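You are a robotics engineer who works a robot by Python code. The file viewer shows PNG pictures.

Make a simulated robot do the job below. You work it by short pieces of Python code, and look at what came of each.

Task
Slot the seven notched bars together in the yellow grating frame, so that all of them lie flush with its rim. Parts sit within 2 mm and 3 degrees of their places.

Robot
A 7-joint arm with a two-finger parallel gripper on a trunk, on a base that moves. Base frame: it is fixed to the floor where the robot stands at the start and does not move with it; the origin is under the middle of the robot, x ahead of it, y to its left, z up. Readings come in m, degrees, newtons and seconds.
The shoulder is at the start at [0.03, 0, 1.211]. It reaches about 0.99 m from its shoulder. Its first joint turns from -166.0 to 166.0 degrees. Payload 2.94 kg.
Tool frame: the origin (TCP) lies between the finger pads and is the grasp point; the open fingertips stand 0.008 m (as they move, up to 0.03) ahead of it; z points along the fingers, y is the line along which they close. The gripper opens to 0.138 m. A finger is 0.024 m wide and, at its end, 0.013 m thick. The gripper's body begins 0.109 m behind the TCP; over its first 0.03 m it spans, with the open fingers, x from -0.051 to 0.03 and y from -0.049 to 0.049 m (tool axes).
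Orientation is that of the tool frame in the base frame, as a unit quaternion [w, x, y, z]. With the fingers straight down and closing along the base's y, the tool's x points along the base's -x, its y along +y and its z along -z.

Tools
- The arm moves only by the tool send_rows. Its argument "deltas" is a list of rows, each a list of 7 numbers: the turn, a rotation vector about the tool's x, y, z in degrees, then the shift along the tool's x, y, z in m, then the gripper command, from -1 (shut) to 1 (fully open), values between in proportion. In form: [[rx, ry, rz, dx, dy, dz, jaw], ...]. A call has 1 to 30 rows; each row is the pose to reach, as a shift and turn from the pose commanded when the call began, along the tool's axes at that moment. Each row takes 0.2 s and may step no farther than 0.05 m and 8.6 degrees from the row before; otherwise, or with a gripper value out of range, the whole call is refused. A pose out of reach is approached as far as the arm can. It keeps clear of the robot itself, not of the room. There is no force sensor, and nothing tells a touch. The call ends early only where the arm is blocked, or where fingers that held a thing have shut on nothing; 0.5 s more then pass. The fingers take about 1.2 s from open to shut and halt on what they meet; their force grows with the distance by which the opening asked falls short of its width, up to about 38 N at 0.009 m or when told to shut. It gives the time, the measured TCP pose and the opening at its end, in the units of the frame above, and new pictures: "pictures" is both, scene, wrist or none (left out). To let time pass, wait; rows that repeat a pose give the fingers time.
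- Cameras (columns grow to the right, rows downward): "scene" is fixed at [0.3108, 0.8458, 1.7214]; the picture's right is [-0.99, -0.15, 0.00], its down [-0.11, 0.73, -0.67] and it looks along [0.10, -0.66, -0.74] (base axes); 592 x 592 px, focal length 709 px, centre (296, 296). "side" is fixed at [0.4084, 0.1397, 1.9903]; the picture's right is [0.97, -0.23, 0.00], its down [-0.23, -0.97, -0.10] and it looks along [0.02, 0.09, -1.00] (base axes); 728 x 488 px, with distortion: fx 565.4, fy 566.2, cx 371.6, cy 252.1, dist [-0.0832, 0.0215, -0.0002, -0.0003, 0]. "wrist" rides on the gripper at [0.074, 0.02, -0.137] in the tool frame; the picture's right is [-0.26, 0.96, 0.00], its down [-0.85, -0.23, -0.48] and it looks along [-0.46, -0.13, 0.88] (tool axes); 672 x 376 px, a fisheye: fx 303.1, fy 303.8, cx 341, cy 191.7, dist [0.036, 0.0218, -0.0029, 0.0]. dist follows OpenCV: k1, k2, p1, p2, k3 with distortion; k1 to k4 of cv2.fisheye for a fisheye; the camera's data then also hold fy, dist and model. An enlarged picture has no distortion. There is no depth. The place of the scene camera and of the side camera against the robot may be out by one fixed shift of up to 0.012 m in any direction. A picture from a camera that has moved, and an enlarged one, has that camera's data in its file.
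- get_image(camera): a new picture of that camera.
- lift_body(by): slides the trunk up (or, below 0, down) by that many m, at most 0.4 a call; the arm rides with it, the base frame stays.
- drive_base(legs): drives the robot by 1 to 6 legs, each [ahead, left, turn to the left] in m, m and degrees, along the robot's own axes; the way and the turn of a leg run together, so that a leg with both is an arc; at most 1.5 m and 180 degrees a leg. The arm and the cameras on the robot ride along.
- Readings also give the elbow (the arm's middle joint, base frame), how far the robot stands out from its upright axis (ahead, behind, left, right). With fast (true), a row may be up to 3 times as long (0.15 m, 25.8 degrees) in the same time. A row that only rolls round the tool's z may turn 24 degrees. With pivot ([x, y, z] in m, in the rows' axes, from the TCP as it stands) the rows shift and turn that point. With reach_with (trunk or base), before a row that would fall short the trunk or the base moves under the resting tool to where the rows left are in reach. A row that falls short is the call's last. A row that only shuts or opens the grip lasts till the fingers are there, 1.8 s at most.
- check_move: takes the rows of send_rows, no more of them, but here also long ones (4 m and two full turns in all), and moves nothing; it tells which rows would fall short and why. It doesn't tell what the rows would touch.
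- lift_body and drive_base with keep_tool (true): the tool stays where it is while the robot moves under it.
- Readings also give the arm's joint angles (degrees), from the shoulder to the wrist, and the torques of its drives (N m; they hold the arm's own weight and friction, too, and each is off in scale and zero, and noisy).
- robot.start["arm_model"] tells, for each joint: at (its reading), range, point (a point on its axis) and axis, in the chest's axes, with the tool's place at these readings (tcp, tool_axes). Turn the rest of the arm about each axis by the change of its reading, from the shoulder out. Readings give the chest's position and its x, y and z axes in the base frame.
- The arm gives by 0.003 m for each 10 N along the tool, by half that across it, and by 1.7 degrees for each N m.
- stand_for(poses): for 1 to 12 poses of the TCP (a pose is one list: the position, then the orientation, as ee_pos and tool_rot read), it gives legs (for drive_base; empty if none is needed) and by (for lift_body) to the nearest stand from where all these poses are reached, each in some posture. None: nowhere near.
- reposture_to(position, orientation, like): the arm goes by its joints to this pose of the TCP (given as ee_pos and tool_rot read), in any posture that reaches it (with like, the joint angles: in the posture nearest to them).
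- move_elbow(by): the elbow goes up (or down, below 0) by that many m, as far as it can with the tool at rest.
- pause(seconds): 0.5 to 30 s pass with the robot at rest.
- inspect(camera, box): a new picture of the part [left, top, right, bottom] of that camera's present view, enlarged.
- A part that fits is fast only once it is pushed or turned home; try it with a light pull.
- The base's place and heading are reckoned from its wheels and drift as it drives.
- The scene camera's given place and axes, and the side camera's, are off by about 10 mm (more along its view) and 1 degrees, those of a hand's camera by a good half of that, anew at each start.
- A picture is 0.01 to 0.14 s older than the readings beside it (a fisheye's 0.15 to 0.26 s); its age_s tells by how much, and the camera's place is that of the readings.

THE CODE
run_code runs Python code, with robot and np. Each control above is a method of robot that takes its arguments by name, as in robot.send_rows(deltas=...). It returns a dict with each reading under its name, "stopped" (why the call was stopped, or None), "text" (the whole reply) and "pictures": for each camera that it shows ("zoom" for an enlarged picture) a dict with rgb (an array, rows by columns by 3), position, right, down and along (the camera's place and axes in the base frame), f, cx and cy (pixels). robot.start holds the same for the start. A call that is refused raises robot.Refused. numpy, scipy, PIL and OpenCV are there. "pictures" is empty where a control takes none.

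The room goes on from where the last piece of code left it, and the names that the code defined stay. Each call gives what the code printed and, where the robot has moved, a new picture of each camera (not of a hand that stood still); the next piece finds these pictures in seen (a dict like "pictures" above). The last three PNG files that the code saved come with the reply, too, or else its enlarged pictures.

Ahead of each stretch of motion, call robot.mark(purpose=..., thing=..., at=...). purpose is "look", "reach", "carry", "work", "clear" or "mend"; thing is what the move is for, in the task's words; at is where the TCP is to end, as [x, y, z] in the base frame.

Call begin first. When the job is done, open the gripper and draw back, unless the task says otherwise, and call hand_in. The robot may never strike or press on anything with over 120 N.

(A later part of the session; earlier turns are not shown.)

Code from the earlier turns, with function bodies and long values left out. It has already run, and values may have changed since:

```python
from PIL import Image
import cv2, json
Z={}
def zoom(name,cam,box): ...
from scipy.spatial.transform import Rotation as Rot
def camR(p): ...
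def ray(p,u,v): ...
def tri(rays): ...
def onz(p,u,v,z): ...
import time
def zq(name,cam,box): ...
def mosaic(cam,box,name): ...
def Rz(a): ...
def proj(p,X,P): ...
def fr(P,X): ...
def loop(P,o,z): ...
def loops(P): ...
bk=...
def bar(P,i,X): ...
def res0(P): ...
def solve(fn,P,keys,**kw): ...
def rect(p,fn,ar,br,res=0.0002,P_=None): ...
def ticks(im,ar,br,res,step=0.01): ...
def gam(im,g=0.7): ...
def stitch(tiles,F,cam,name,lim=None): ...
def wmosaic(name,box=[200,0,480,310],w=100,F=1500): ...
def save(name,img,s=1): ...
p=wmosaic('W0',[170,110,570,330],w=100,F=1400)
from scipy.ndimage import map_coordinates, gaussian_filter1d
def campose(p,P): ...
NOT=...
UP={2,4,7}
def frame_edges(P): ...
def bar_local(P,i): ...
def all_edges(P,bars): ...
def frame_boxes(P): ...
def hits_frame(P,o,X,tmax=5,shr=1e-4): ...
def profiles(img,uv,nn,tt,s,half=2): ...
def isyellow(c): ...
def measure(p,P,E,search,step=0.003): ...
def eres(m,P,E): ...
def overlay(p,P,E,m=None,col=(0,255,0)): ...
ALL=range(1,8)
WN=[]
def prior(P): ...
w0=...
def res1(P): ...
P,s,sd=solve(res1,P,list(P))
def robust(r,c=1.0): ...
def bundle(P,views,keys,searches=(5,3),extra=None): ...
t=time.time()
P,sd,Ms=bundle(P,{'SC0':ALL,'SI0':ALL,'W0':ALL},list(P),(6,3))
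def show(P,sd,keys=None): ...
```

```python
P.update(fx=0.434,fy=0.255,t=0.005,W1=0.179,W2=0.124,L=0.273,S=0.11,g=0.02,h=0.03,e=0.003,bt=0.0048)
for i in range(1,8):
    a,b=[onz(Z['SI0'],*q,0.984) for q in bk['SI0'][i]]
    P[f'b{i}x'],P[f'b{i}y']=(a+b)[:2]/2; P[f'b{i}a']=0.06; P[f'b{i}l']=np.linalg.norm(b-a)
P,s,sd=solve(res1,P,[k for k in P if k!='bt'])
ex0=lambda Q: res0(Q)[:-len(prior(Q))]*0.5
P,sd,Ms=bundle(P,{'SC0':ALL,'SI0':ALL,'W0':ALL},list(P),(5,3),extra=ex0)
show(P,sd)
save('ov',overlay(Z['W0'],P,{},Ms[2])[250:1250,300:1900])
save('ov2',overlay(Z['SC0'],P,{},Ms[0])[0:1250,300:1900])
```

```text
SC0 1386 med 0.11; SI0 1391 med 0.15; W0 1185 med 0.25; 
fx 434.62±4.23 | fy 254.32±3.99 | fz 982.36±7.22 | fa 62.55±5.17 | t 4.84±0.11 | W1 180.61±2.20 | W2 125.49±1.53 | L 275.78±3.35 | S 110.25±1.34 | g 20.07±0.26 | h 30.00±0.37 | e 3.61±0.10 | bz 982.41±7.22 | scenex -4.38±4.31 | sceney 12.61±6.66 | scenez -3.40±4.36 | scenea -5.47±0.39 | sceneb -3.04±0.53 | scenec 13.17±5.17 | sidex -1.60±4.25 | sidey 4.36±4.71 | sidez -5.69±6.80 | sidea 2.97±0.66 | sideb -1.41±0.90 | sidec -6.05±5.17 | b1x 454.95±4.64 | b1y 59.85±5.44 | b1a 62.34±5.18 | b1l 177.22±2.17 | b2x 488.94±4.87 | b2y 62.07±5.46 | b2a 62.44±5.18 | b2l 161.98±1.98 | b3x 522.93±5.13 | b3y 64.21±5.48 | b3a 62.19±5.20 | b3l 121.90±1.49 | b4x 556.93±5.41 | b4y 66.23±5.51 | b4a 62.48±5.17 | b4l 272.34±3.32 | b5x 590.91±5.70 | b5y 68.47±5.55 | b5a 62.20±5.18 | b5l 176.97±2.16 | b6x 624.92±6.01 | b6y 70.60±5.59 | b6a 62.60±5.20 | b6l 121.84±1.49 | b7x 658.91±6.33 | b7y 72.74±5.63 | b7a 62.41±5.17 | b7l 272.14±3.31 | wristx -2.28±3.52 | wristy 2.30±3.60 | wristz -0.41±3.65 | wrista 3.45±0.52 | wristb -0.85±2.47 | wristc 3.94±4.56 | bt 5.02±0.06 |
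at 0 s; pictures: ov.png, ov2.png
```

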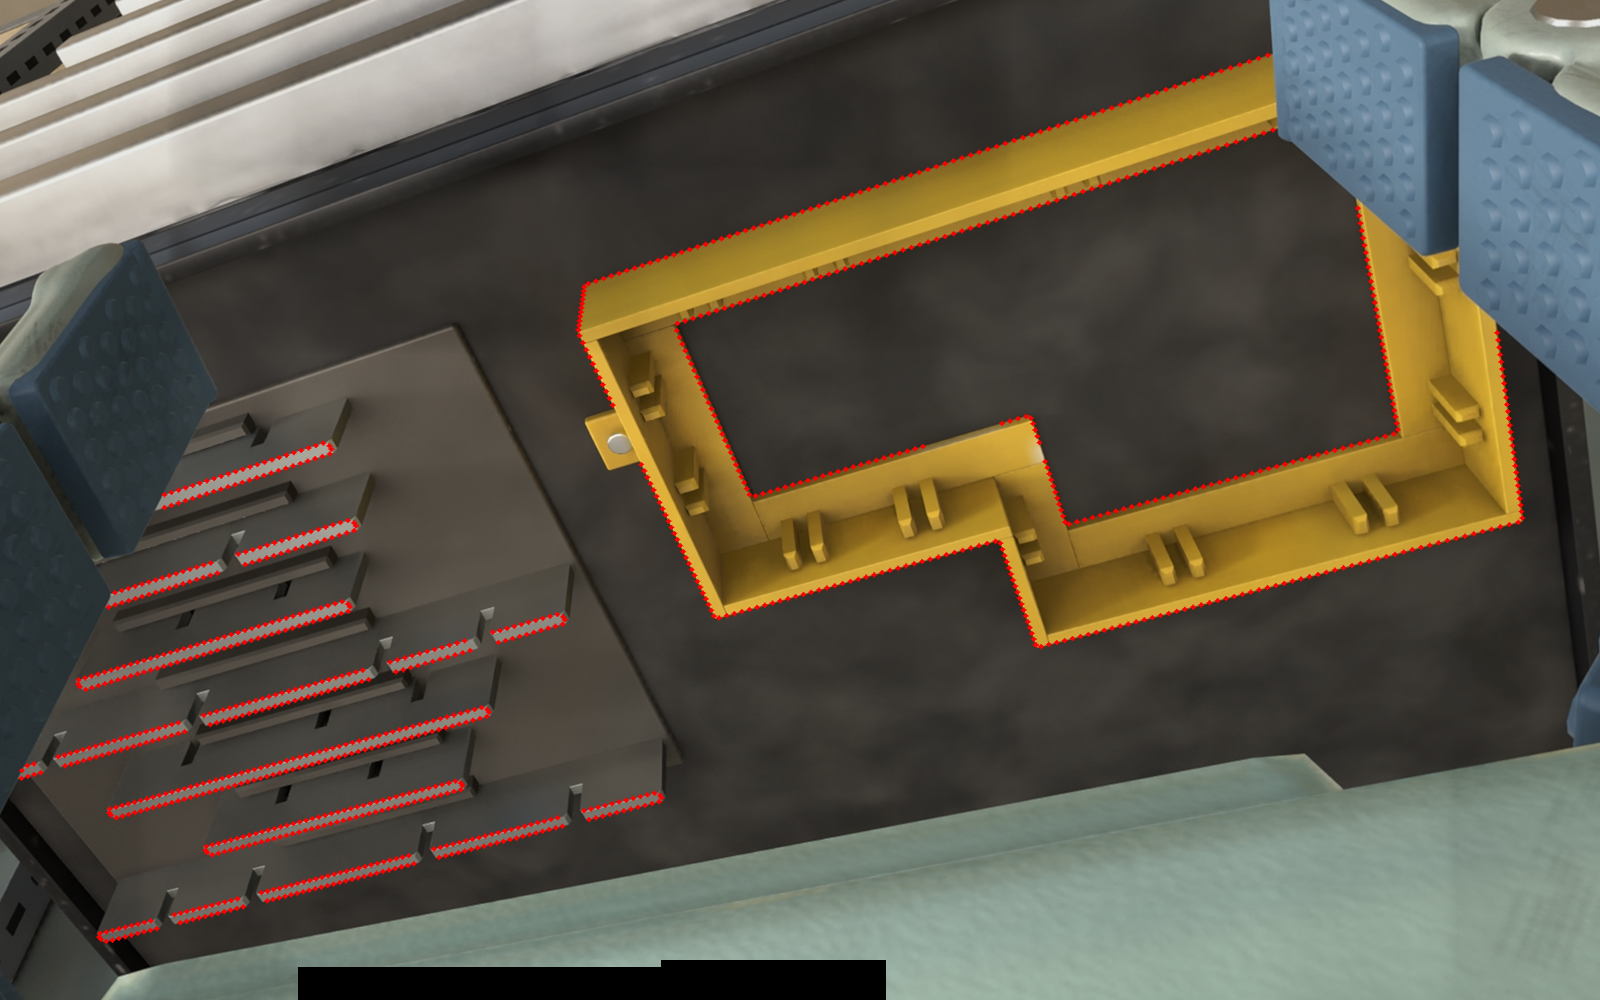

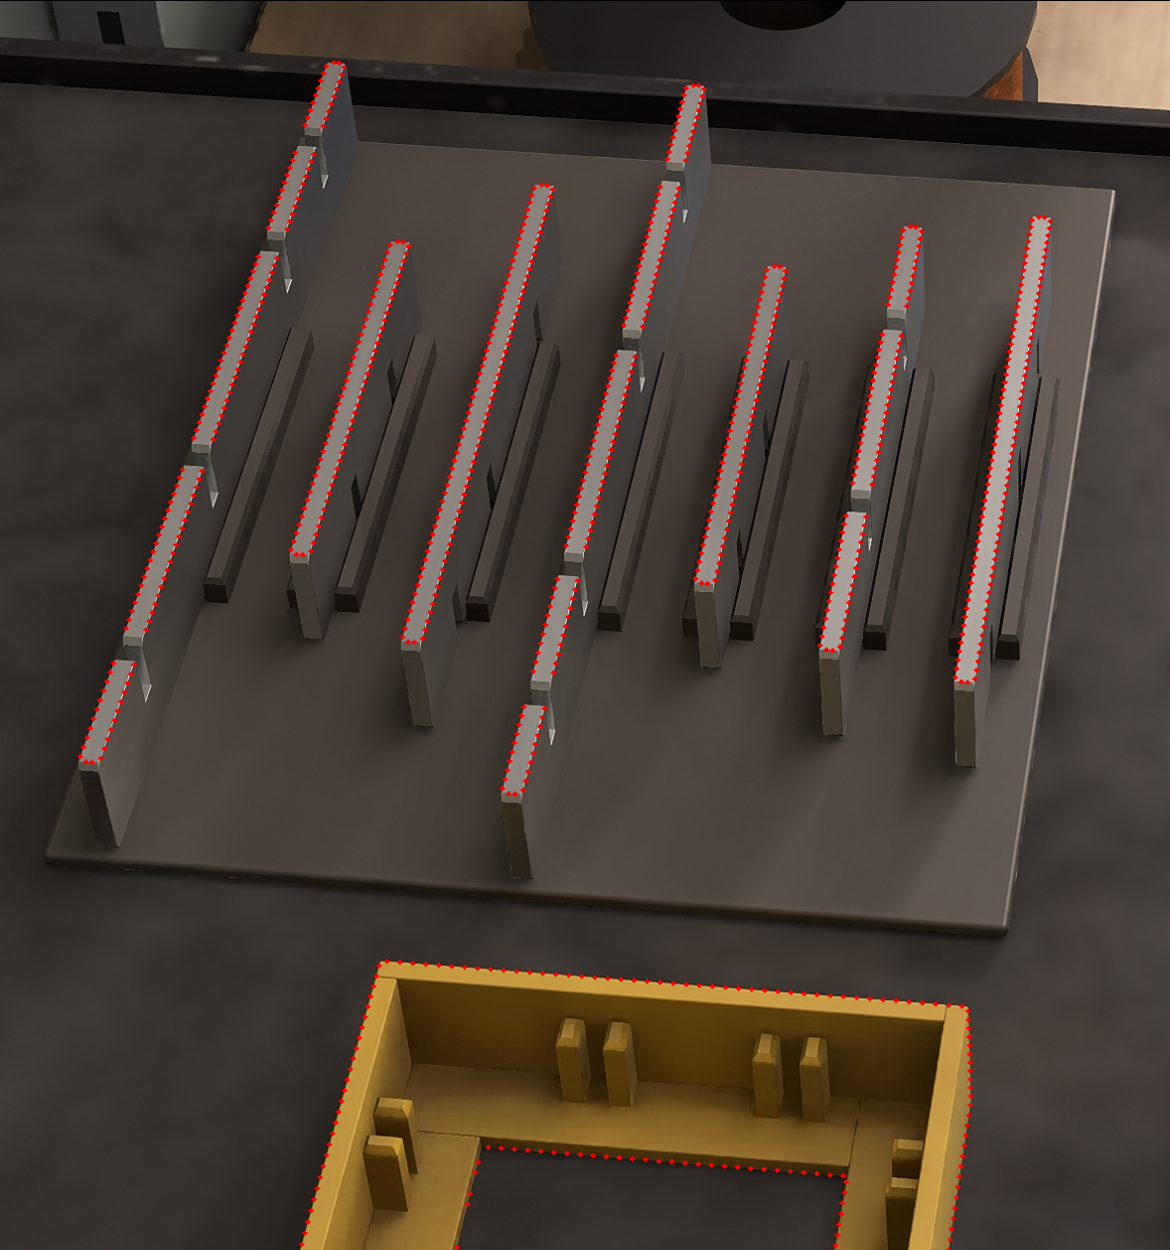

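```python
from scipy.interpolate import BSpline
R0=np.diag([-1.,1,-1])
def Rtool(psi): return Rz(np.radians(psi))@R0
def q2R(q): return Rot.from_quat([q[1],q[2],q[3],q[0]]).as_matrix()
def jawv(w): return float(np.clip(-1+2*w/0.138,-1,1))
ST=dict(p=np.array(robot.start['ee_pos']),R=q2R(robot.start['tool_rot']),jaw=1.0,last=robot.start)
def psi_of(R):
    M=R@R0.T; return np.degrees(np.arctan2(M[1,0]-M[0,1],M[0,0]+M[1,1]))
def tilt_of(R): return np.degrees(Rot.from_matrix(R@Rtool(psi_of(R)).T).as_rotvec())
def plan(ctrl,R1=None,jaw=None,rot=(0,1),jw=(0,1),vmax=0.042,wmax=8.0,acc=0.014,v0=0.004,v1=0.003):
    """smooth path from the commanded pose through B-spline control points"""
    p0,Ra=ST['p'],ST['R'];R1=Ra if R1 is None else R1;jaw=ST['jaw'] if jaw is None else jaw
    C=np.array([p0]+[np.array(c,float) for c in ctrl]);k=min(2,len(C)-1)
    kn=np.r_[[0]*k,np.linspace(0,1,len(C)-k+1),[1]*k];u=np.linspace(0,1,2001);X=BSpline(kn,C,k)(u)
    sl=np.r_[0,np.cumsum(np.linalg.norm(np.diff(X,axis=0),axis=1))];fq=sl/sl[-1] if sl[-1]>1e-7 else u
    def ramp(a,b,e=0.12):
        x=np.clip((fq-a)/(b-a),0,1);g=np.linspace(0,1,501);d=np.minimum(1,np.minimum(g,1-g)/e+1e-6);c=np.cumsum(d);c=(c-c[0])/(c[-1]-c[0]);return np.interp(x,g,c)
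    pa,pb=psi_of(Ra),psi_of(R1);ta,tb=tilt_of(Ra),tilt_of(R1)
    w=ramp(*rot) if rot!=(0,1) else fq
    ang=np.hypot(pb-pa,np.linalg.norm(tb-ta))
    dm=np.maximum(np.diff(sl),np.diff(w)*ang*vmax/wmax)+1e-9;m=np.r_[0,np.cumsum(dm)]
    v=np.minimum(vmax,np.minimum(np.sqrt(v0**2+2*acc*m),np.sqrt(v1**2+2*acc*(m[-1]-m))))
    T=np.r_[0,np.cumsum(dm/(0.5*(v[1:]+v[:-1])))];n=max(1,int(np.ceil(T[-1])))
    rows=[];jr=ramp(*jw);path=[]
    for tk in np.arange(1,n+1)/n*T[-1]:
        x=np.array([np.interp(tk,T,X[:,a]) for a in range(3)]);ww=np.interp(tk,T,w)
        R=Rot.from_rotvec(np.radians(ta+(tb-ta)*ww)).as_matrix()@Rtool(pa+(pb-pa)*ww)
        rows.append([float(q) for q in np.r_[np.degrees(Rot.from_matrix(Ra.T@R).as_rotvec()),Ra.T@(x-p0),np.clip(ST['jaw']+(jaw-ST['jaw'])*np.interp(tk,T,jr),-1,1)]]);path.append(np.r_[x,pa+(pb-pa)*ww,rows[-1][6]])
    return dict(rows=rows,p=C[-1],R=R1,jaw=jaw,path=np.array(path))
def report(r):
    R=q2R(r['tool_rot'])
    print('t',r['time'],'stopped',r['stopped'],'pos',r['ee_pos'],'err mm',(np.array(r['ee_pos'])-ST['p'])*1000,'psi %.2f'%psi_of(R),'tilt',tilt_of(R)[:2].round(2),'w',r['width'])
    print('  q',r['joint angles'],'tq',r['joint torques'],'chest',r['chest position'],'base',r['robot x, y, heading'])
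def run(pl):
    r=robot.send_rows(deltas=pl['rows'])
    ST.update(p=pl['p'],R=pl['R'],jaw=pl['jaw'],last=r);report(r)
    if r['stopped']: print(r['text'])
    return r
OPEN=jawv(0.024)
PSI=np.degrees(P['fa'])
hov=np.array([P['b7x'],P['b7y'],P['bz']+0.03+0.035])
pl=plan([[0.60,0.10,1.16],hov],Rtool(PSI+90),OPEN,rot=(0,0.9),jw=(0.1,0.8))
print(pl['path']);print(robot.check_move(deltas=pl['rows'])['text'])
```

```text
[[ 0.2873  0.3257  1.2494 -2.5902  1.    ]
 [ 0.3067  0.3117  1.2437 -0.0994  1.    ]
 [ 0.3329  0.2929  1.2357  6.9655  0.981 ]
 [ 0.3592  0.2741  1.2272 14.8985  0.8453]
 [ 0.3854  0.2554  1.2183 22.8314  0.6706]
 [ 0.4116  0.2368  1.2089 30.7644  0.4959]
 [ 0.4376  0.2184  1.199  38.6973  0.3212]
 [ 0.4636  0.2001  1.1884 46.6303  0.1465]
 [ 0.4894  0.1821  1.1771 54.5633 -0.0283]
 [ 0.515   0.1644  1.1649 62.4962 -0.203 ]
 [ 0.5403  0.1471  1.1516 70.4292 -0.3777]
 [ 0.5653  0.1303  1.137  78.3621 -0.552 ]
 [ 0.5897  0.1142  1.1208 86.2951 -0.649 ]
 [ 0.6173  0.0965  1.0987 92.8225 -0.6522]
 [ 0.6411  0.0822  1.074  93.5838 -0.6522]
 [ 0.6542  0.075   1.0557 93.5838 -0.6522]
 [ 0.6589  0.0727  1.0474 93.5838 -0.6522]]
every row is in reach
at 0 s; pictures: scene, wrist, side
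```

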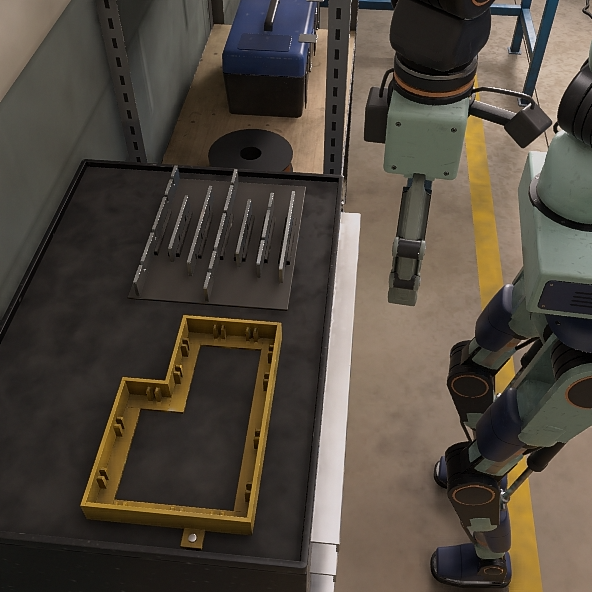

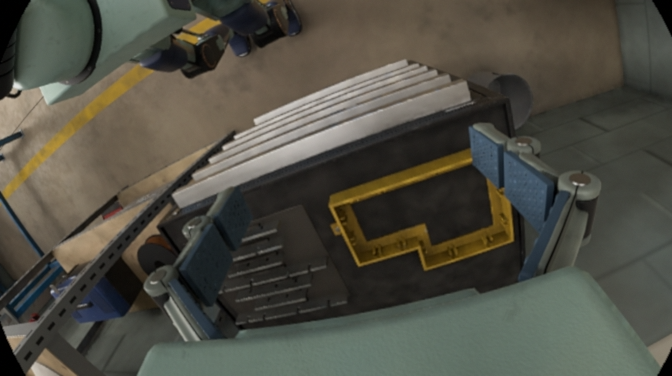

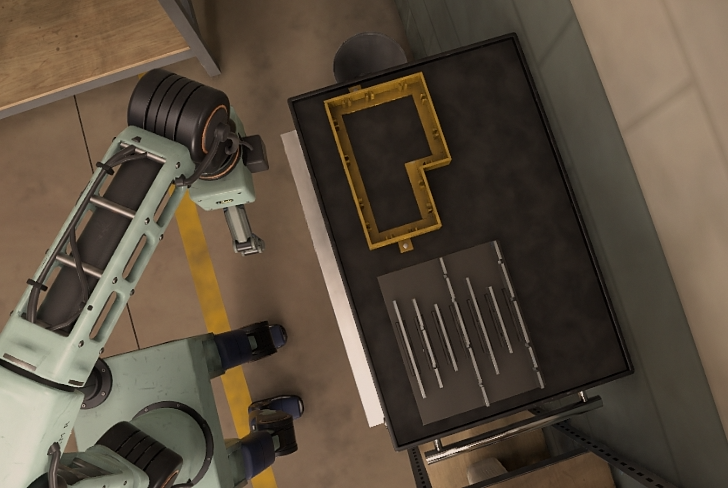

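```python
robot.mark(purpose='reach',thing='first long notched bar',at=[float(hov[0]),float(hov[1]),float(P['bz']+0.011)])
r=run(pl)
def wshot(name,box=[200,0,480,310],**kw):
    p=wmosaic(name,box,**kw);p['tcp']=np.array(ST['last']['ee_pos']);p['rd']={k:v for k,v in ST['last'].items() if k not in('pictures','text')};p['cmd']=(ST['p'].copy(),ST['R'].copy())
    for k in 'xyzabc':P[name+k]=0.
    if name not in WN: WN.append(name)
    return p
p=wshot('W1',[160,0,520,320])
save('ov',overlay(p,P,all_edges(P,ALL)),0.7)
```

```text
t 3.9 stopped None pos [0.6618, 0.0724, 1.046] err mm [ 2.8875 -0.3372 -1.41  ] psi 93.65 tilt [-0.08  0.08] w 0.0245
  q [-2.4, 50.5, 8.2, 61.3, -6.8, 68.9, -83.6] tq [-0.09, -25.14, 0.43, -6.83, -0.12, -0.15, -0.08] chest [0.0001, -0.0004, 1.2114] base [-0.0001, 0.0062, -0.1]
at 4 s; pictures: scene, wrist, side, ov.png
```

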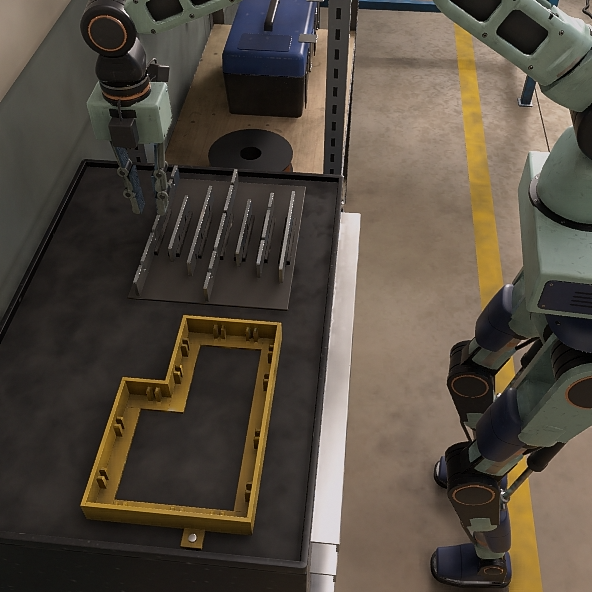

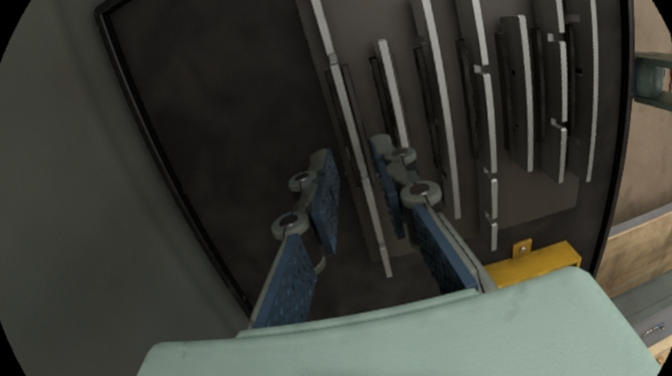

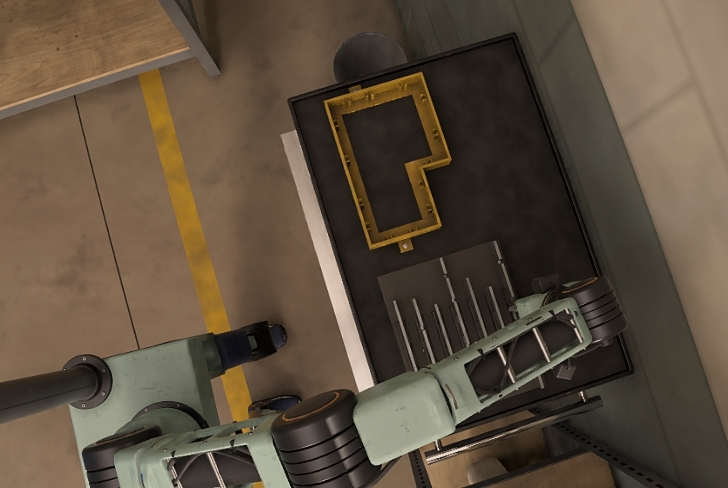

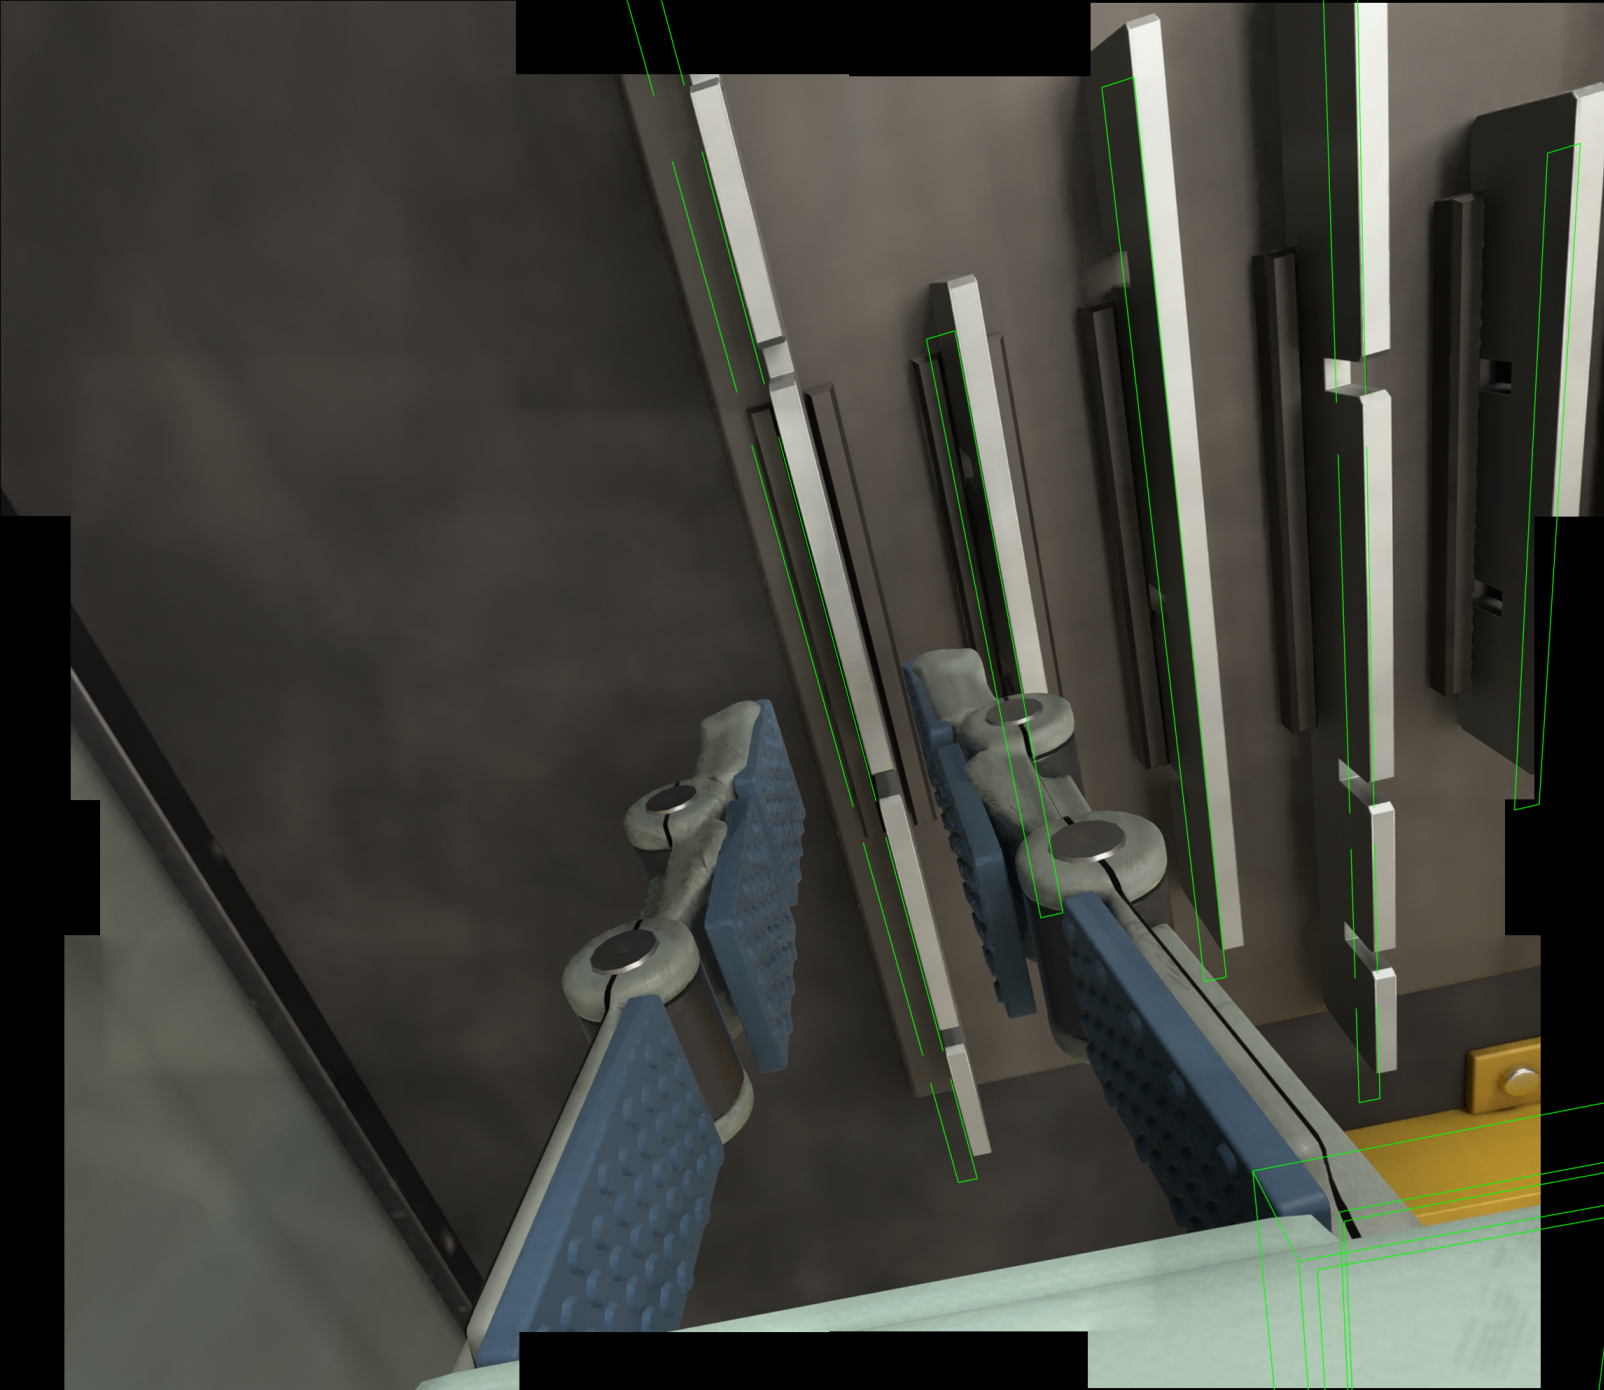

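```python
w1={(6,-1):(964,285),(5,-1):(1144,25),(3,-1):(1591,93),(7,1):(983,1154),(5,1):(1233,947),(4,1):(1386,1071)}
def res2(P):
    r=list(res1(P))
    for (i,sg),uv in w1.items(): r+=list((proj(Z['W1'],bar(P,i,[0,sg*P[f'b{i}l']/2,0]),P)[0]-np.array(uv)/0.7)/2)
    return np.array(r)
P,s,sd=solve(res2,P,[k for k in P if k!='bt']);print(s.fun[-12:])
VIEWS={'SC0':ALL,'SI0':ALL,'W0':ALL,'W1':ALL}
P,sd,Ms=bundle(P,VIEWS,list(P),(6,3),extra=ex0)
show(P,sd)
a=mosaic('scene',[85,70,185,230],'SCg1');save('SCg1',gam(a['rgb']))
def crop(img,c,h=60,s=4):
    x,y=int(round(c[0])),int(round(c[1]));im=cv2.resize(img[y-h:y+h,x-h:x+h],None,fx=s,fy=s,interpolation=cv2.INTER_CUBIC)
    cv2.drawMarker(im,(int((c[0]-x+h+.5)*s),int((c[1]-y+h+.5)*s)),(255,0,0),0,12);return im
pins=[('W1',(670,798)),('W1',(1014,711)),('W1',(623,950)),('W1',(1087,841)),('W0',(146,469)),('W0',(1322,178))]
cs=[crop(gam(Z[n]['rgb']),np.array(c)/0.7,70,3) for n,c in pins]
save('pins',np.vstack([np.hstack(cs[:3]),np.hstack(cs[3:])]))
```

```text
[-0.6994 -0.0735 -0.0301  0.1729  0.498   0.3307 -0.4576 -0.6251  0.0684 -0.1223  0.5988  0.1347]
SC0 1403 med 0.14; SI0 1410 med 0.13; W0 1202 med 0.28; W1 490 med 0.26; 
fx 433.12±0.70 | fy 248.02±0.84 | fz 977.57±3.65 | fa 59.43±4.59 | t 4.89±0.10 | W1 182.35±0.46 | W2 126.70±0.35 | L 278.45±0.65 | S 111.33±0.25 | g 20.26±0.11 | h 30.30±0.10 | e 3.65±0.09 | bz 977.68±3.65 | scenex -5.15±2.44 | sceney 12.65±1.64 | scenez -1.16±3.54 | scenea -5.61±0.37 | sceneb -2.97±0.52 | scenec 10.02±4.58 | sidex -3.79±1.47 | sidey -2.89±1.22 | sidez -0.83±3.69 | sidea 2.96±0.65 | sideb -1.48±0.88 | sidec -9.18±4.59 | b1x 453.02±1.49 | b1y 51.64±1.04 | b1a 59.18±4.60 | b1l 178.93±0.50 | b2x 487.33±1.48 | b2y 53.77±0.94 | b2a 59.31±4.60 | b2l 163.54±0.43 | b3x 521.65±1.47 | b3y 55.81±0.86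 | b3a 59.14±4.62 | b3l 123.08±0.33 | b4x 555.99±1.46 | b4y 57.78±0.81 | b4a 59.29±4.59 | b4l 275.02±0.69 | b5x 590.31±1.46 | b5y 59.91±0.77 | b5a 59.21±4.59 | b5l 178.78±0.43 | b6x 624.64±1.46 | b6y 61.93±0.78 | b6a 59.24±4.61 | b6l 123.06±0.33 | b7x 658.97±1.46 | b7y 64.05±0.82 | b7a 59.32±4.59 | b7l 274.84±0.66 | wristx -7.67±1.70 | wristy 0.26±1.98 | wristz -0.34±3.06 | wrista 3.57±0.48 | wristb -2.31±2.19 | wristc 6.61±4.05 | bt 5.00±0.02 | W1x 0.05±0.40 | W1y 0.01±0.40 | W1z 0.12±0.39 | W1a 0.90±0.75 | W1b 2.64±0.99 | W1c 0.20±0.39 |
at 4 s; pictures: SCg1.png, pins.png
```

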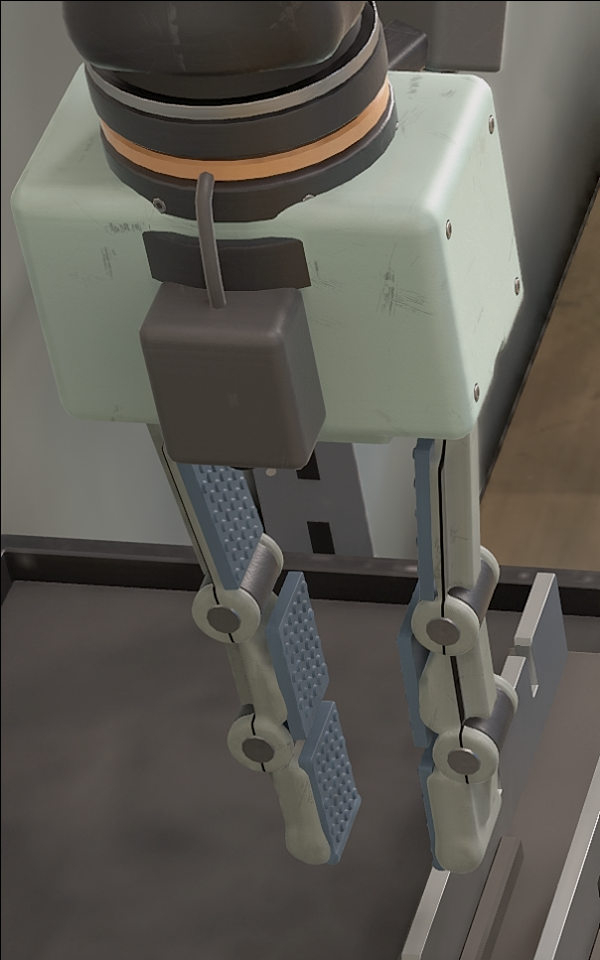

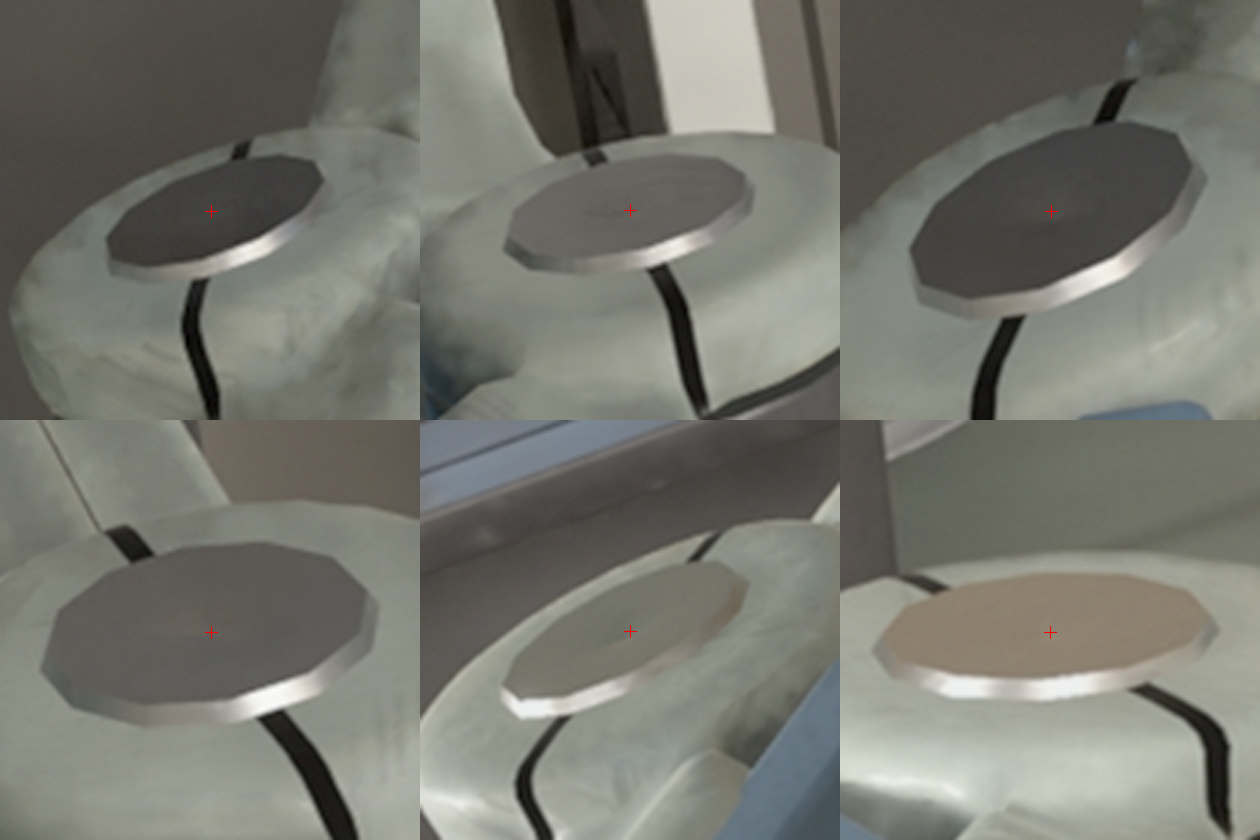

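```python
Z['W0']['rd']={k:v for k,v in robot.start.items() if k not in('pictures','text')}
for k in 'xyzabc':P['W0'+k]=0.
WN.insert(0,'W0')
for n in WN:
    p=Z[n];Rt=q2R(p['rd']['tool_rot']);print(Rt.T@(p['position']-p['tcp']),Rot.from_matrix(Rt.T@camR(p)).as_rotvec())
RTC=Rot.from_matrix([q2R(Z[n]['rd']['tool_rot']).T@camR(Z[n]) for n in WN]).mean().as_matrix()
def toolpose(n,P):
    p=Z[n]
    if '_R' not in p:p['_R']=camR(p)
    return p['tcp']+[P[n+'x'],P[n+'y'],P[n+'z']],Rot.from_rotvec([P[n+'a'],P[n+'b'],P[n+'c']]).as_matrix()@p['_R']@RTC.T
def tl(n,P,X):
    o,R=toolpose(n,P);return np.atleast_2d(X)@R.T+o
SP,SR=0.0012,0.003
def prior(P):
    r=[P[c+k]/0.01 for c in('scene','side') for k in 'xyz']+[P[c+k]/0.012 for c in('scene','side') for k in 'abc']
    r+=[P['wrist'+k]/0.004 for k in 'xyz']+[P['wrist'+k]/0.007 for k in 'abc']
    for n in WN: r+=[P[n+k]/SP for k in 'xyz']+[P[n+k]/SR for k in 'abc']
    return r
P.update(pdx=0.013,pdy1=0.024,pdz1=-0.005,ppx=0.013,ppy1=0.025,ppz1=-0.045,pdy0=0.08,pdz0=-0.028,sx=0.021,sy=0.049,sz1=-0.165,sz2=-0.12,tip1=0.028)
def marks(P):
    g=lambda *a:[P[k] for k in a]
    dx,dy,dz=g('pdx','pdy1','pdz1');px,py,pz=g('ppx','ppy1','ppz1');y0,z0=g('pdy0','pdz0');sx,sy,s1,s2=g('sx','sy','sz1','sz2');tp=P['tip1']
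    q=lambda c,d:np.array(c)/0.7+d
    return [('W1','W1',[dx,-dy,dz],q((670,798),(1.7,-.2)),1),('W1','W1',[dx,dy,dz],q((1014,711),(-.7,-.5)),1),('W1','W1',[px,-py,pz],q((623,950),(.8,-.2)),1),('W1','W1',[px,py,pz],q((1087,841),(-1.5,-3)),1),
    ('W0','W0',[dx,-y0,z0],q((146,469),(-2.7,.2)),1),('W0','W0',[dx,y0,z0],q((1322,178),(-1.2,-1.5)),1),
    ('SCg1','W1',[-dx,-dy,dz],(258,749),1),('SCg1','W1',[-dx,dy,dz],(464,762),1),('SCg1','W1',[-px,-py,pz],(223,620),1),('SCg1','W1',[-px,py,pz],(444,632),1),
    ('SCg0','W0',[-sx,sy,s1],(259,265),1),('SCg0','W0',[sx,sy,s1],(592,300),1),('SCg0','W0',[-sx,sy,s2],(233,525),1),('SCg0','W0',[sx,sy,s2],(547,562),1),
    ('SCg1','W1',[-sx,sy,s1],(449,229),1.5),('SCg1','W1',[sx,sy,s1],(492,124),1.5),('SCg1','W1',[-sx,sy,s2],(477,392),1.5),('SCg1','W1',[sx,sy,s2],(518,286),1.5),
    ('SIg0','W0',[sx,-sy,s1],(187,463),1.5),('SIg0','W0',[-sx,-sy,s1],(429,417),1.5),('SIg0','W0',[sx,-sy,s2],(254,515),1.5),('SIg0','W0',[-sx,-sy,s2],(479,472),1.5),
    ('SCg1','W1',[-.012,-.0122,tp],(335,863),5),('SCg1','W1',[.012,-.0122,tp],(361,797),5),('SCg1','W1',[-.012,.0122,tp],(437,869),5),
    ('W1','W1',[.012,-.0122,tp],q((770,698),0),10),('W1','W1',[-.012,-.0122,tp],q((805,815),0),10),('W1','W1',[.012,.0122,tp],q((903,663),0),10),
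    ('W0','W0',[.012,.0688,.008],q((1096,136),0),10),('W0','W0',[-.012,.0688,.008],q((1105,275),0),10),('W0','W0',[.012,-.0688,.008],q((307,341),0),10),('W0','W0',[-.012,-.0688,.008],q((362,452),0),10)]
def mres(P): return np.concatenate([(proj(Z[v],tl(n,P,X),P)[0]-uv)/s for v,n,X,uv,s in marks(P)])
ex1=lambda Q:np.r_[ex0(Q),mres(Q)]
P,s,sd=solve(mres,P,['pdx','pdy1','pdz1','ppx','ppy1','ppz1','pdy0','pdz0','sx','sy','sz1','sz2','tip1'])
P,sd,Ms=bundle(P,VIEWS,list(P),(4,3),extra=ex1)
show(P,sd);print(mres(P).round(1))
o,R=toolpose('W1',P);print('bar in tool',R.T@(bar(P,7,[0,0,0])[0]-o),psi_of(R),tilt_of(R))
```

```text
[ 0.0726  0.0191 -0.1379] [-0.3472 -0.4531  1.792 ]
[ 0.0748  0.0189 -0.1364] [-0.3486 -0.4529  1.7925]
SC0 1391 med 0.14; SI0 1395 med 0.15; W0 1189 med 0.28; W1 486 med 0.29; 
fx 434.45±0.86 | fy 248.64±0.87 | fz 987.39±1.55 | fa 57.99±1.87 | t 4.86±0.10 | W1 181.28±0.58 | W2 125.98±0.42 | L 276.88±0.85 | S 110.69±0.34 | g 20.15±0.11 | h 30.13±0.12 | e 3.63±0.09 | bz 987.54±1.54 | scenex -2.80±1.57 | sceney 10.32±2.15 | scenez 3.82±2.01 | scenea -6.17±0.34 | sceneb -3.79±0.41 | scenec 8.57±1.87 | sidex -1.77±1.01 | sidey -0.74±1.00 | sidez 3.60±2.63 | sidea 2.13±0.49 | sideb -0.80±0.55 | sidec -10.70±1.87 | b1x 453.96±0.89 | b1y 53.33±0.98 | b1a 57.68±1.90 | b1l 177.95±0.61 | b2x 488.09±0.89 | b2y 55.39±0.97 | b2a 57.88±1.91 | b2l 162.66±0.53 | b3x 522.23±0.90 | b3y 57.37±0.97 | b3a 57.97±1.94 | b3l 122.42±0.40 | b4x 556.38±0.93 | b4y 59.22±0.99 | b4a 57.95±1.88 | b4l 273.63±0.87 | b5x 590.49±0.96 | b5y 61.35±0.99 | b5a 57.86±1.88 | b5l 177.83±0.55 | b6x 624.65±1.00 | b6y 63.30±1.00 | b6a 57.89±1.93 | b6l 122.37±0.41 | b7x 658.80±1.05 | b7y 65.35±1.03 | b7a 58.04±1.88 | b7l 273.35±0.85 | wristx -6.77±0.18 | wristy 5.59±0.54 | wristz -6.83±0.98 | wrista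 -0.35±1.24 | wristb -6.73±1.22 | wristc 6.78±0.70 | bt 4.98±0.02 | W1x -0.51±1.06 | W1y -0.47±1.00 | W1z 0.56±0.91 | W1a -2.18±1.38 | W1b 5.34±1.22 | W1c 1.16±1.82 | W0x 0.59±1.05 | W0y 0.34±0.99 | W0z -0.66±0.90 | W0a 5.06±0.93 | W0b 3.38±1.23 | W0c 0.91±1.80 | pdx 15.67±0.29 | pdy1 25.60±0.12 | pdz1 -5.14±1.17 | ppx 16.05±0.31 | ppy1 26.50±0.13 | ppz1 -45.20±1.14 | pdy0 79.52±0.37 | pdz0 -31.53±1.17 | sx 21.15±0.09 | sy 47.18±0.25 | sz1 -160.75±1.10 | sz2 -118.42±1.09 | tip1 33.61±1.40 | 
[ 1.4  0.7  2.  -0.1 -0.5 -0.4  1.   0.7 -3.2 -0.1 -2.2  0.4  2.   1.3 -0.1 -0.4  2.   1.  -1.9  0.6 -0.2  1.  -0.1 -0.2  0.5  1.5  0.8 -0.5 -0.3
 -0.8 -0.7 -1.3  0.1 -0.4 -0.3 -1.1  0.4  0.2 -0.   0.2 -0.2 -0.8 -0.1 -0.7  1.7 -0.1  1.   0.8  0.2 -0.2  0.6  1.   0.7  0.6  0.4  1.   0.6  0.5
  0.5 -0.3  0.3  0.5  0.2  0.2]
bar in tool [0.0062 0.0025 0.0591] 93.7046042698013 [-0.1865  0.4155 -0.    ]
at 4 s; pictures: none, as the robot has not moved
```

```python
TC=np.array([0.074,0.02,-0.137])
def settcp(p): p['tcp']=np.array(p['position'])-camR(p)@RTC.T@TC
for n in WN: settcp(Z[n]);print(Z[n]['tcp'])
P.update(wf=0.,wasp=0.,wcx=0.,wcy=0.)
def proj(p,X,P):
    o,R=campose(p,P); Y=(np.atleast_2d(X)-o)@R;x=Y[:,0]/Y[:,2];y=Y[:,1]/Y[:,2]
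    if p['cam']=='wrist': x=x*(1+P['wf'])+P['wcx'];y=y*(1+P['wf']+P['wasp'])+P['wcy']
    return np.c_[p['f']*x+p['cx']-0.5,p['f']*y+p['cy']-0.5]
SP,SR=0.002,0.004
ex1=lambda Q:np.r_[ex0(Q),mres(Q),[Q[k]/0.005 for k in('wf','wasp','wcx','wcy')]]
P,sd,Ms=bundle(P,VIEWS,list(P),(4,3),extra=ex1)
show(P,sd);print(mres(P).round(1))
o,R=toolpose('W1',P);print('bar in tool',R.T@(bar(P,7,[0,0,0])[0]-o),psi_of(R),tilt_of(R))
o0,Ra=toolpose('W0',P);print(Ra.T@(o-o0),np.degrees(Rot.from_matrix(Ra.T@R).as_rotvec()),pl['rows'][-1])
```

```text
[0.28   0.3309 1.2527]
[0.6629 0.0717 1.0454]
SC0 1379 med 0.14; SI0 1386 med 0.13; W0 1178 med 0.30; W1 481 med 0.26; 
fx 435.30±1.41 | fy 248.01±1.41 | fz 991.54±2.09 | fa 59.17±2.51 | t 4.82±0.10 | W1 179.92±0.80 | W2 125.02±0.57 | L 274.71±1.21 | S 109.83±0.48 | g 20.00±0.13 | h 29.89±0.15 | e 3.59±0.09 | bz 991.57±2.09 | scenex -1.36±2.24 | sceney 4.33±3.13 | scenez 2.97±2.67 | scenea -5.39±0.35 | sceneb -3.25±0.46 | scenec 9.84±2.51 | sidex -1.08±1.52 | sidey -0.83±1.52 | sidez -0.19±3.61 | sidea 2.40±0.54 | sideb -1.31±0.60 | sidec -9.49±2.51 | b1x 454.90±1.45 | b1y 54.23±1.56 | b1a 59.00±2.53 | b1l 176.53±0.82 | b2x 488.77±1.45 | b2y 56.31±1.56 | b2a 59.08±2.54 | b2l 161.38±0.73 | b3x 522.62±1.46 | b3y 58.35±1.56 | b3a 58.69±2.56 | b3l 121.42±0.55 | b4x 556.53±1.49 | b4y 60.28±1.57 | b4a 59.01±2.52 | b4l 271.39±1.21 | b5x 590.40±1.54 | b5y 62.35±1.58 | b5a 59.00±2.52 | b5l 176.45±0.77 | b6x 624.28±1.59 | b6y 64.32±1.59 | b6a 59.15±2.55 | b6l 121.46±0.55 | b7x 658.15±1.66 | b7y 66.39±1.61 | b7a 59.17±2.51 | b7l 271.18±1.19 | wristx -8.17±0.23 | wristy 7.29±0.61 | wristz -8.73±1.05 | wrista 1.43±1.85 | wristb -4.72±1.28 | wristc 6.83±0.71 | bt 4.94±0.02 | W1x -1.63±1.67 | W1y 0.58±1.60 | W1z 1.01±1.50 | W1a 0.32±1.58 | W1b 6.09±1.32 | W1c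 0.33±2.47 | W0x 1.76±1.64 | W0y -0.71±1.56 | W0z -1.08±1.44 | W0a 1.71±1.02 | W0b 0.12±1.48 | W0c 0.54±2.44 | pdx 14.58±0.31 | pdy1 25.61±0.15 | pdz1 -7.46±1.23 | ppx 14.59±0.35 | ppy1 26.64±0.16 | ppz1 -47.12±1.16 | pdy0 82.42±0.47 | pdz0 -28.35±1.21 | sx 20.96±0.11 | sy 47.28±0.31 | sz1 -162.25±1.15 | sz2 -120.22±1.11 | tip1 30.06±1.46 | wf 3.08±1.36 | wasp 0.60±0.57 | wcx -2.45±0.84 | wcy 0.66±1.47 | 
[-0.8  0.6 -0.5 -0.2 -0.2 -0.5  0.5  0.3 -0.5 -0.1 -0.3  0.2  1.5  0.8  0.5 -0.6  1.5 -0.1 -0.2 -0.2  0.1 -0.1  0.1  0.1 -0.3  0.2 -0.2 -0.6  0.1
  0.1 -0.  -0.   0.5  0.5  0.3  0.2  0.   0.  -0.3  0.2  0.1 -0.4  0.3 -0.2  1.3 -0.2  0.7  0.7 -0.1 -0.2 -0.   0.6  0.1  0.4  0.   0.5  0.   1.2
 -0.   0.2  0.6  1.   0.5  0.5]
bar in tool [0.0056 0.003  0.0549] 93.65755883199881 [-0.0432  0.4588 -0.    ]
[-0.395  -0.2321  0.2069] [ -1.0035  -1.8823 -96.4775] [-0.7508229230188935, -2.309836887198088, -96.43544141059208, -0.3957999631269197, -0.23277322899535108, 0.20664476391121797, -0.6521739130434783]
at 4 s; pictures: none, as the robot has not moved
```

```python
def sync(n):
    ST['p'],ST['R']=toolpose(n,P)
sync('W1')
GZ=0.011
g=bar(P,7,[0,0,GZ])[0]
pl=plan([g+[0,0,0.022],g],Rtool(np.degrees(P['b7a'])+90),rot=(0,0.7),acc=0.008);print(pl['path'])
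r=run(pl)
def locate(name,bars,box=[200,0,500,310],searches=(25,8,3)):
    """pose of the tool against the model, from the hand camera"""
    global P
    p=wshot(name,box);settcp(p);p['bars']=list(bars)
    p['_R']=camR(p)
    for k,v in zip('xyzabc',np.r_[ST['p']-p['tcp'],Rot.from_matrix(ST['R']@(p['_R']@RTC.T).T).as_rotvec()]):P[name+k]=v
    return relocate(name,searches)
def relocate(name,searches=(25,8,3)):
    global P
    p=Z[name];keys=[name+k for k in 'xyzabc']
    E=all_edges(P,p['bars'])
    for se in searches:
        m=measure(p,P,E,se)
        f=lambda Q:np.r_[robust(eres(m,Q,E),max(1,se/5)),[Q[name+k]/0.003 for k in 'xyz'],[Q[name+k]/0.006 for k in 'abc']]
        P,s,sd=solve(f,P,keys)
    p['m']=m;r=eres(m,P,E);o,R=toolpose(name,P)
    print(name,len(r),'med %.2f'%np.median(np.abs(r)),'true-cmd mm',((o-p['cmd'][0])*1000).round(2),'psi %.2f (cmd %.2f)'%(psi_of(R),psi_of(p['cmd'][1])),'tilt',tilt_of(R)[:2].round(2),'sd',np.round([sd[k]*1000 for k in keys],2),'vs reading',np.round([P[k]*1000 for k in keys],1))
    return o,R
o,R=locate('W2',ALL)
print('bar in tool',R.T@(bar(P,7,[0,0,0])[0]-o))
save('ov',overlay(Z['W2'],P,{},Z['W2']['m']),0.6)
a=mosaic('scene',[105,160,203,258],'SCg2');save('SCg2',gam(a['rgb']))
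```

```text
[[ 0.6603  0.0704  1.0389 93.5996 -0.6522]
 [ 0.6589  0.0678  1.0238 93.4489 -0.6522]
 [ 0.6582  0.0665  1.0094 93.3901 -0.6522]
 [ 0.6582  0.0664  1.0026 93.3901 -0.6522]]
t 5.2 stopped None pos [0.658, 0.0645, 1.0025] err mm [-0.1522 -1.8911 -0.0709] psi 93.65 tilt [-0.07 -0.25] w 0.0245
  q [-1.7, 52.1, 8.0, 65.7, -7.2, 62.4, -83.7] tq [0.11, -24.95, 0.49, -6.62, -0.06, -0.18, -0.09] chest [-0.0, -0.0004, 1.2114] base [-0.0001, 0.0062, -0.1]
W2 278 med 0.32 true-cmd mm [ 1.47 -0.11 -0.42] psi 93.58 (cmd 93.39) tilt [ 0.02 -0.13] sd [0.03 0.06 0.14 0.69 2.35 0.16] vs reading [ 0.9  0.4 -0.6  0.6  4.3 -1.1]
bar in tool [-0.0002  0.0015  0.0106]
at 5 s; pictures: scene, wrist, side, ov.png, SCg2.png
```

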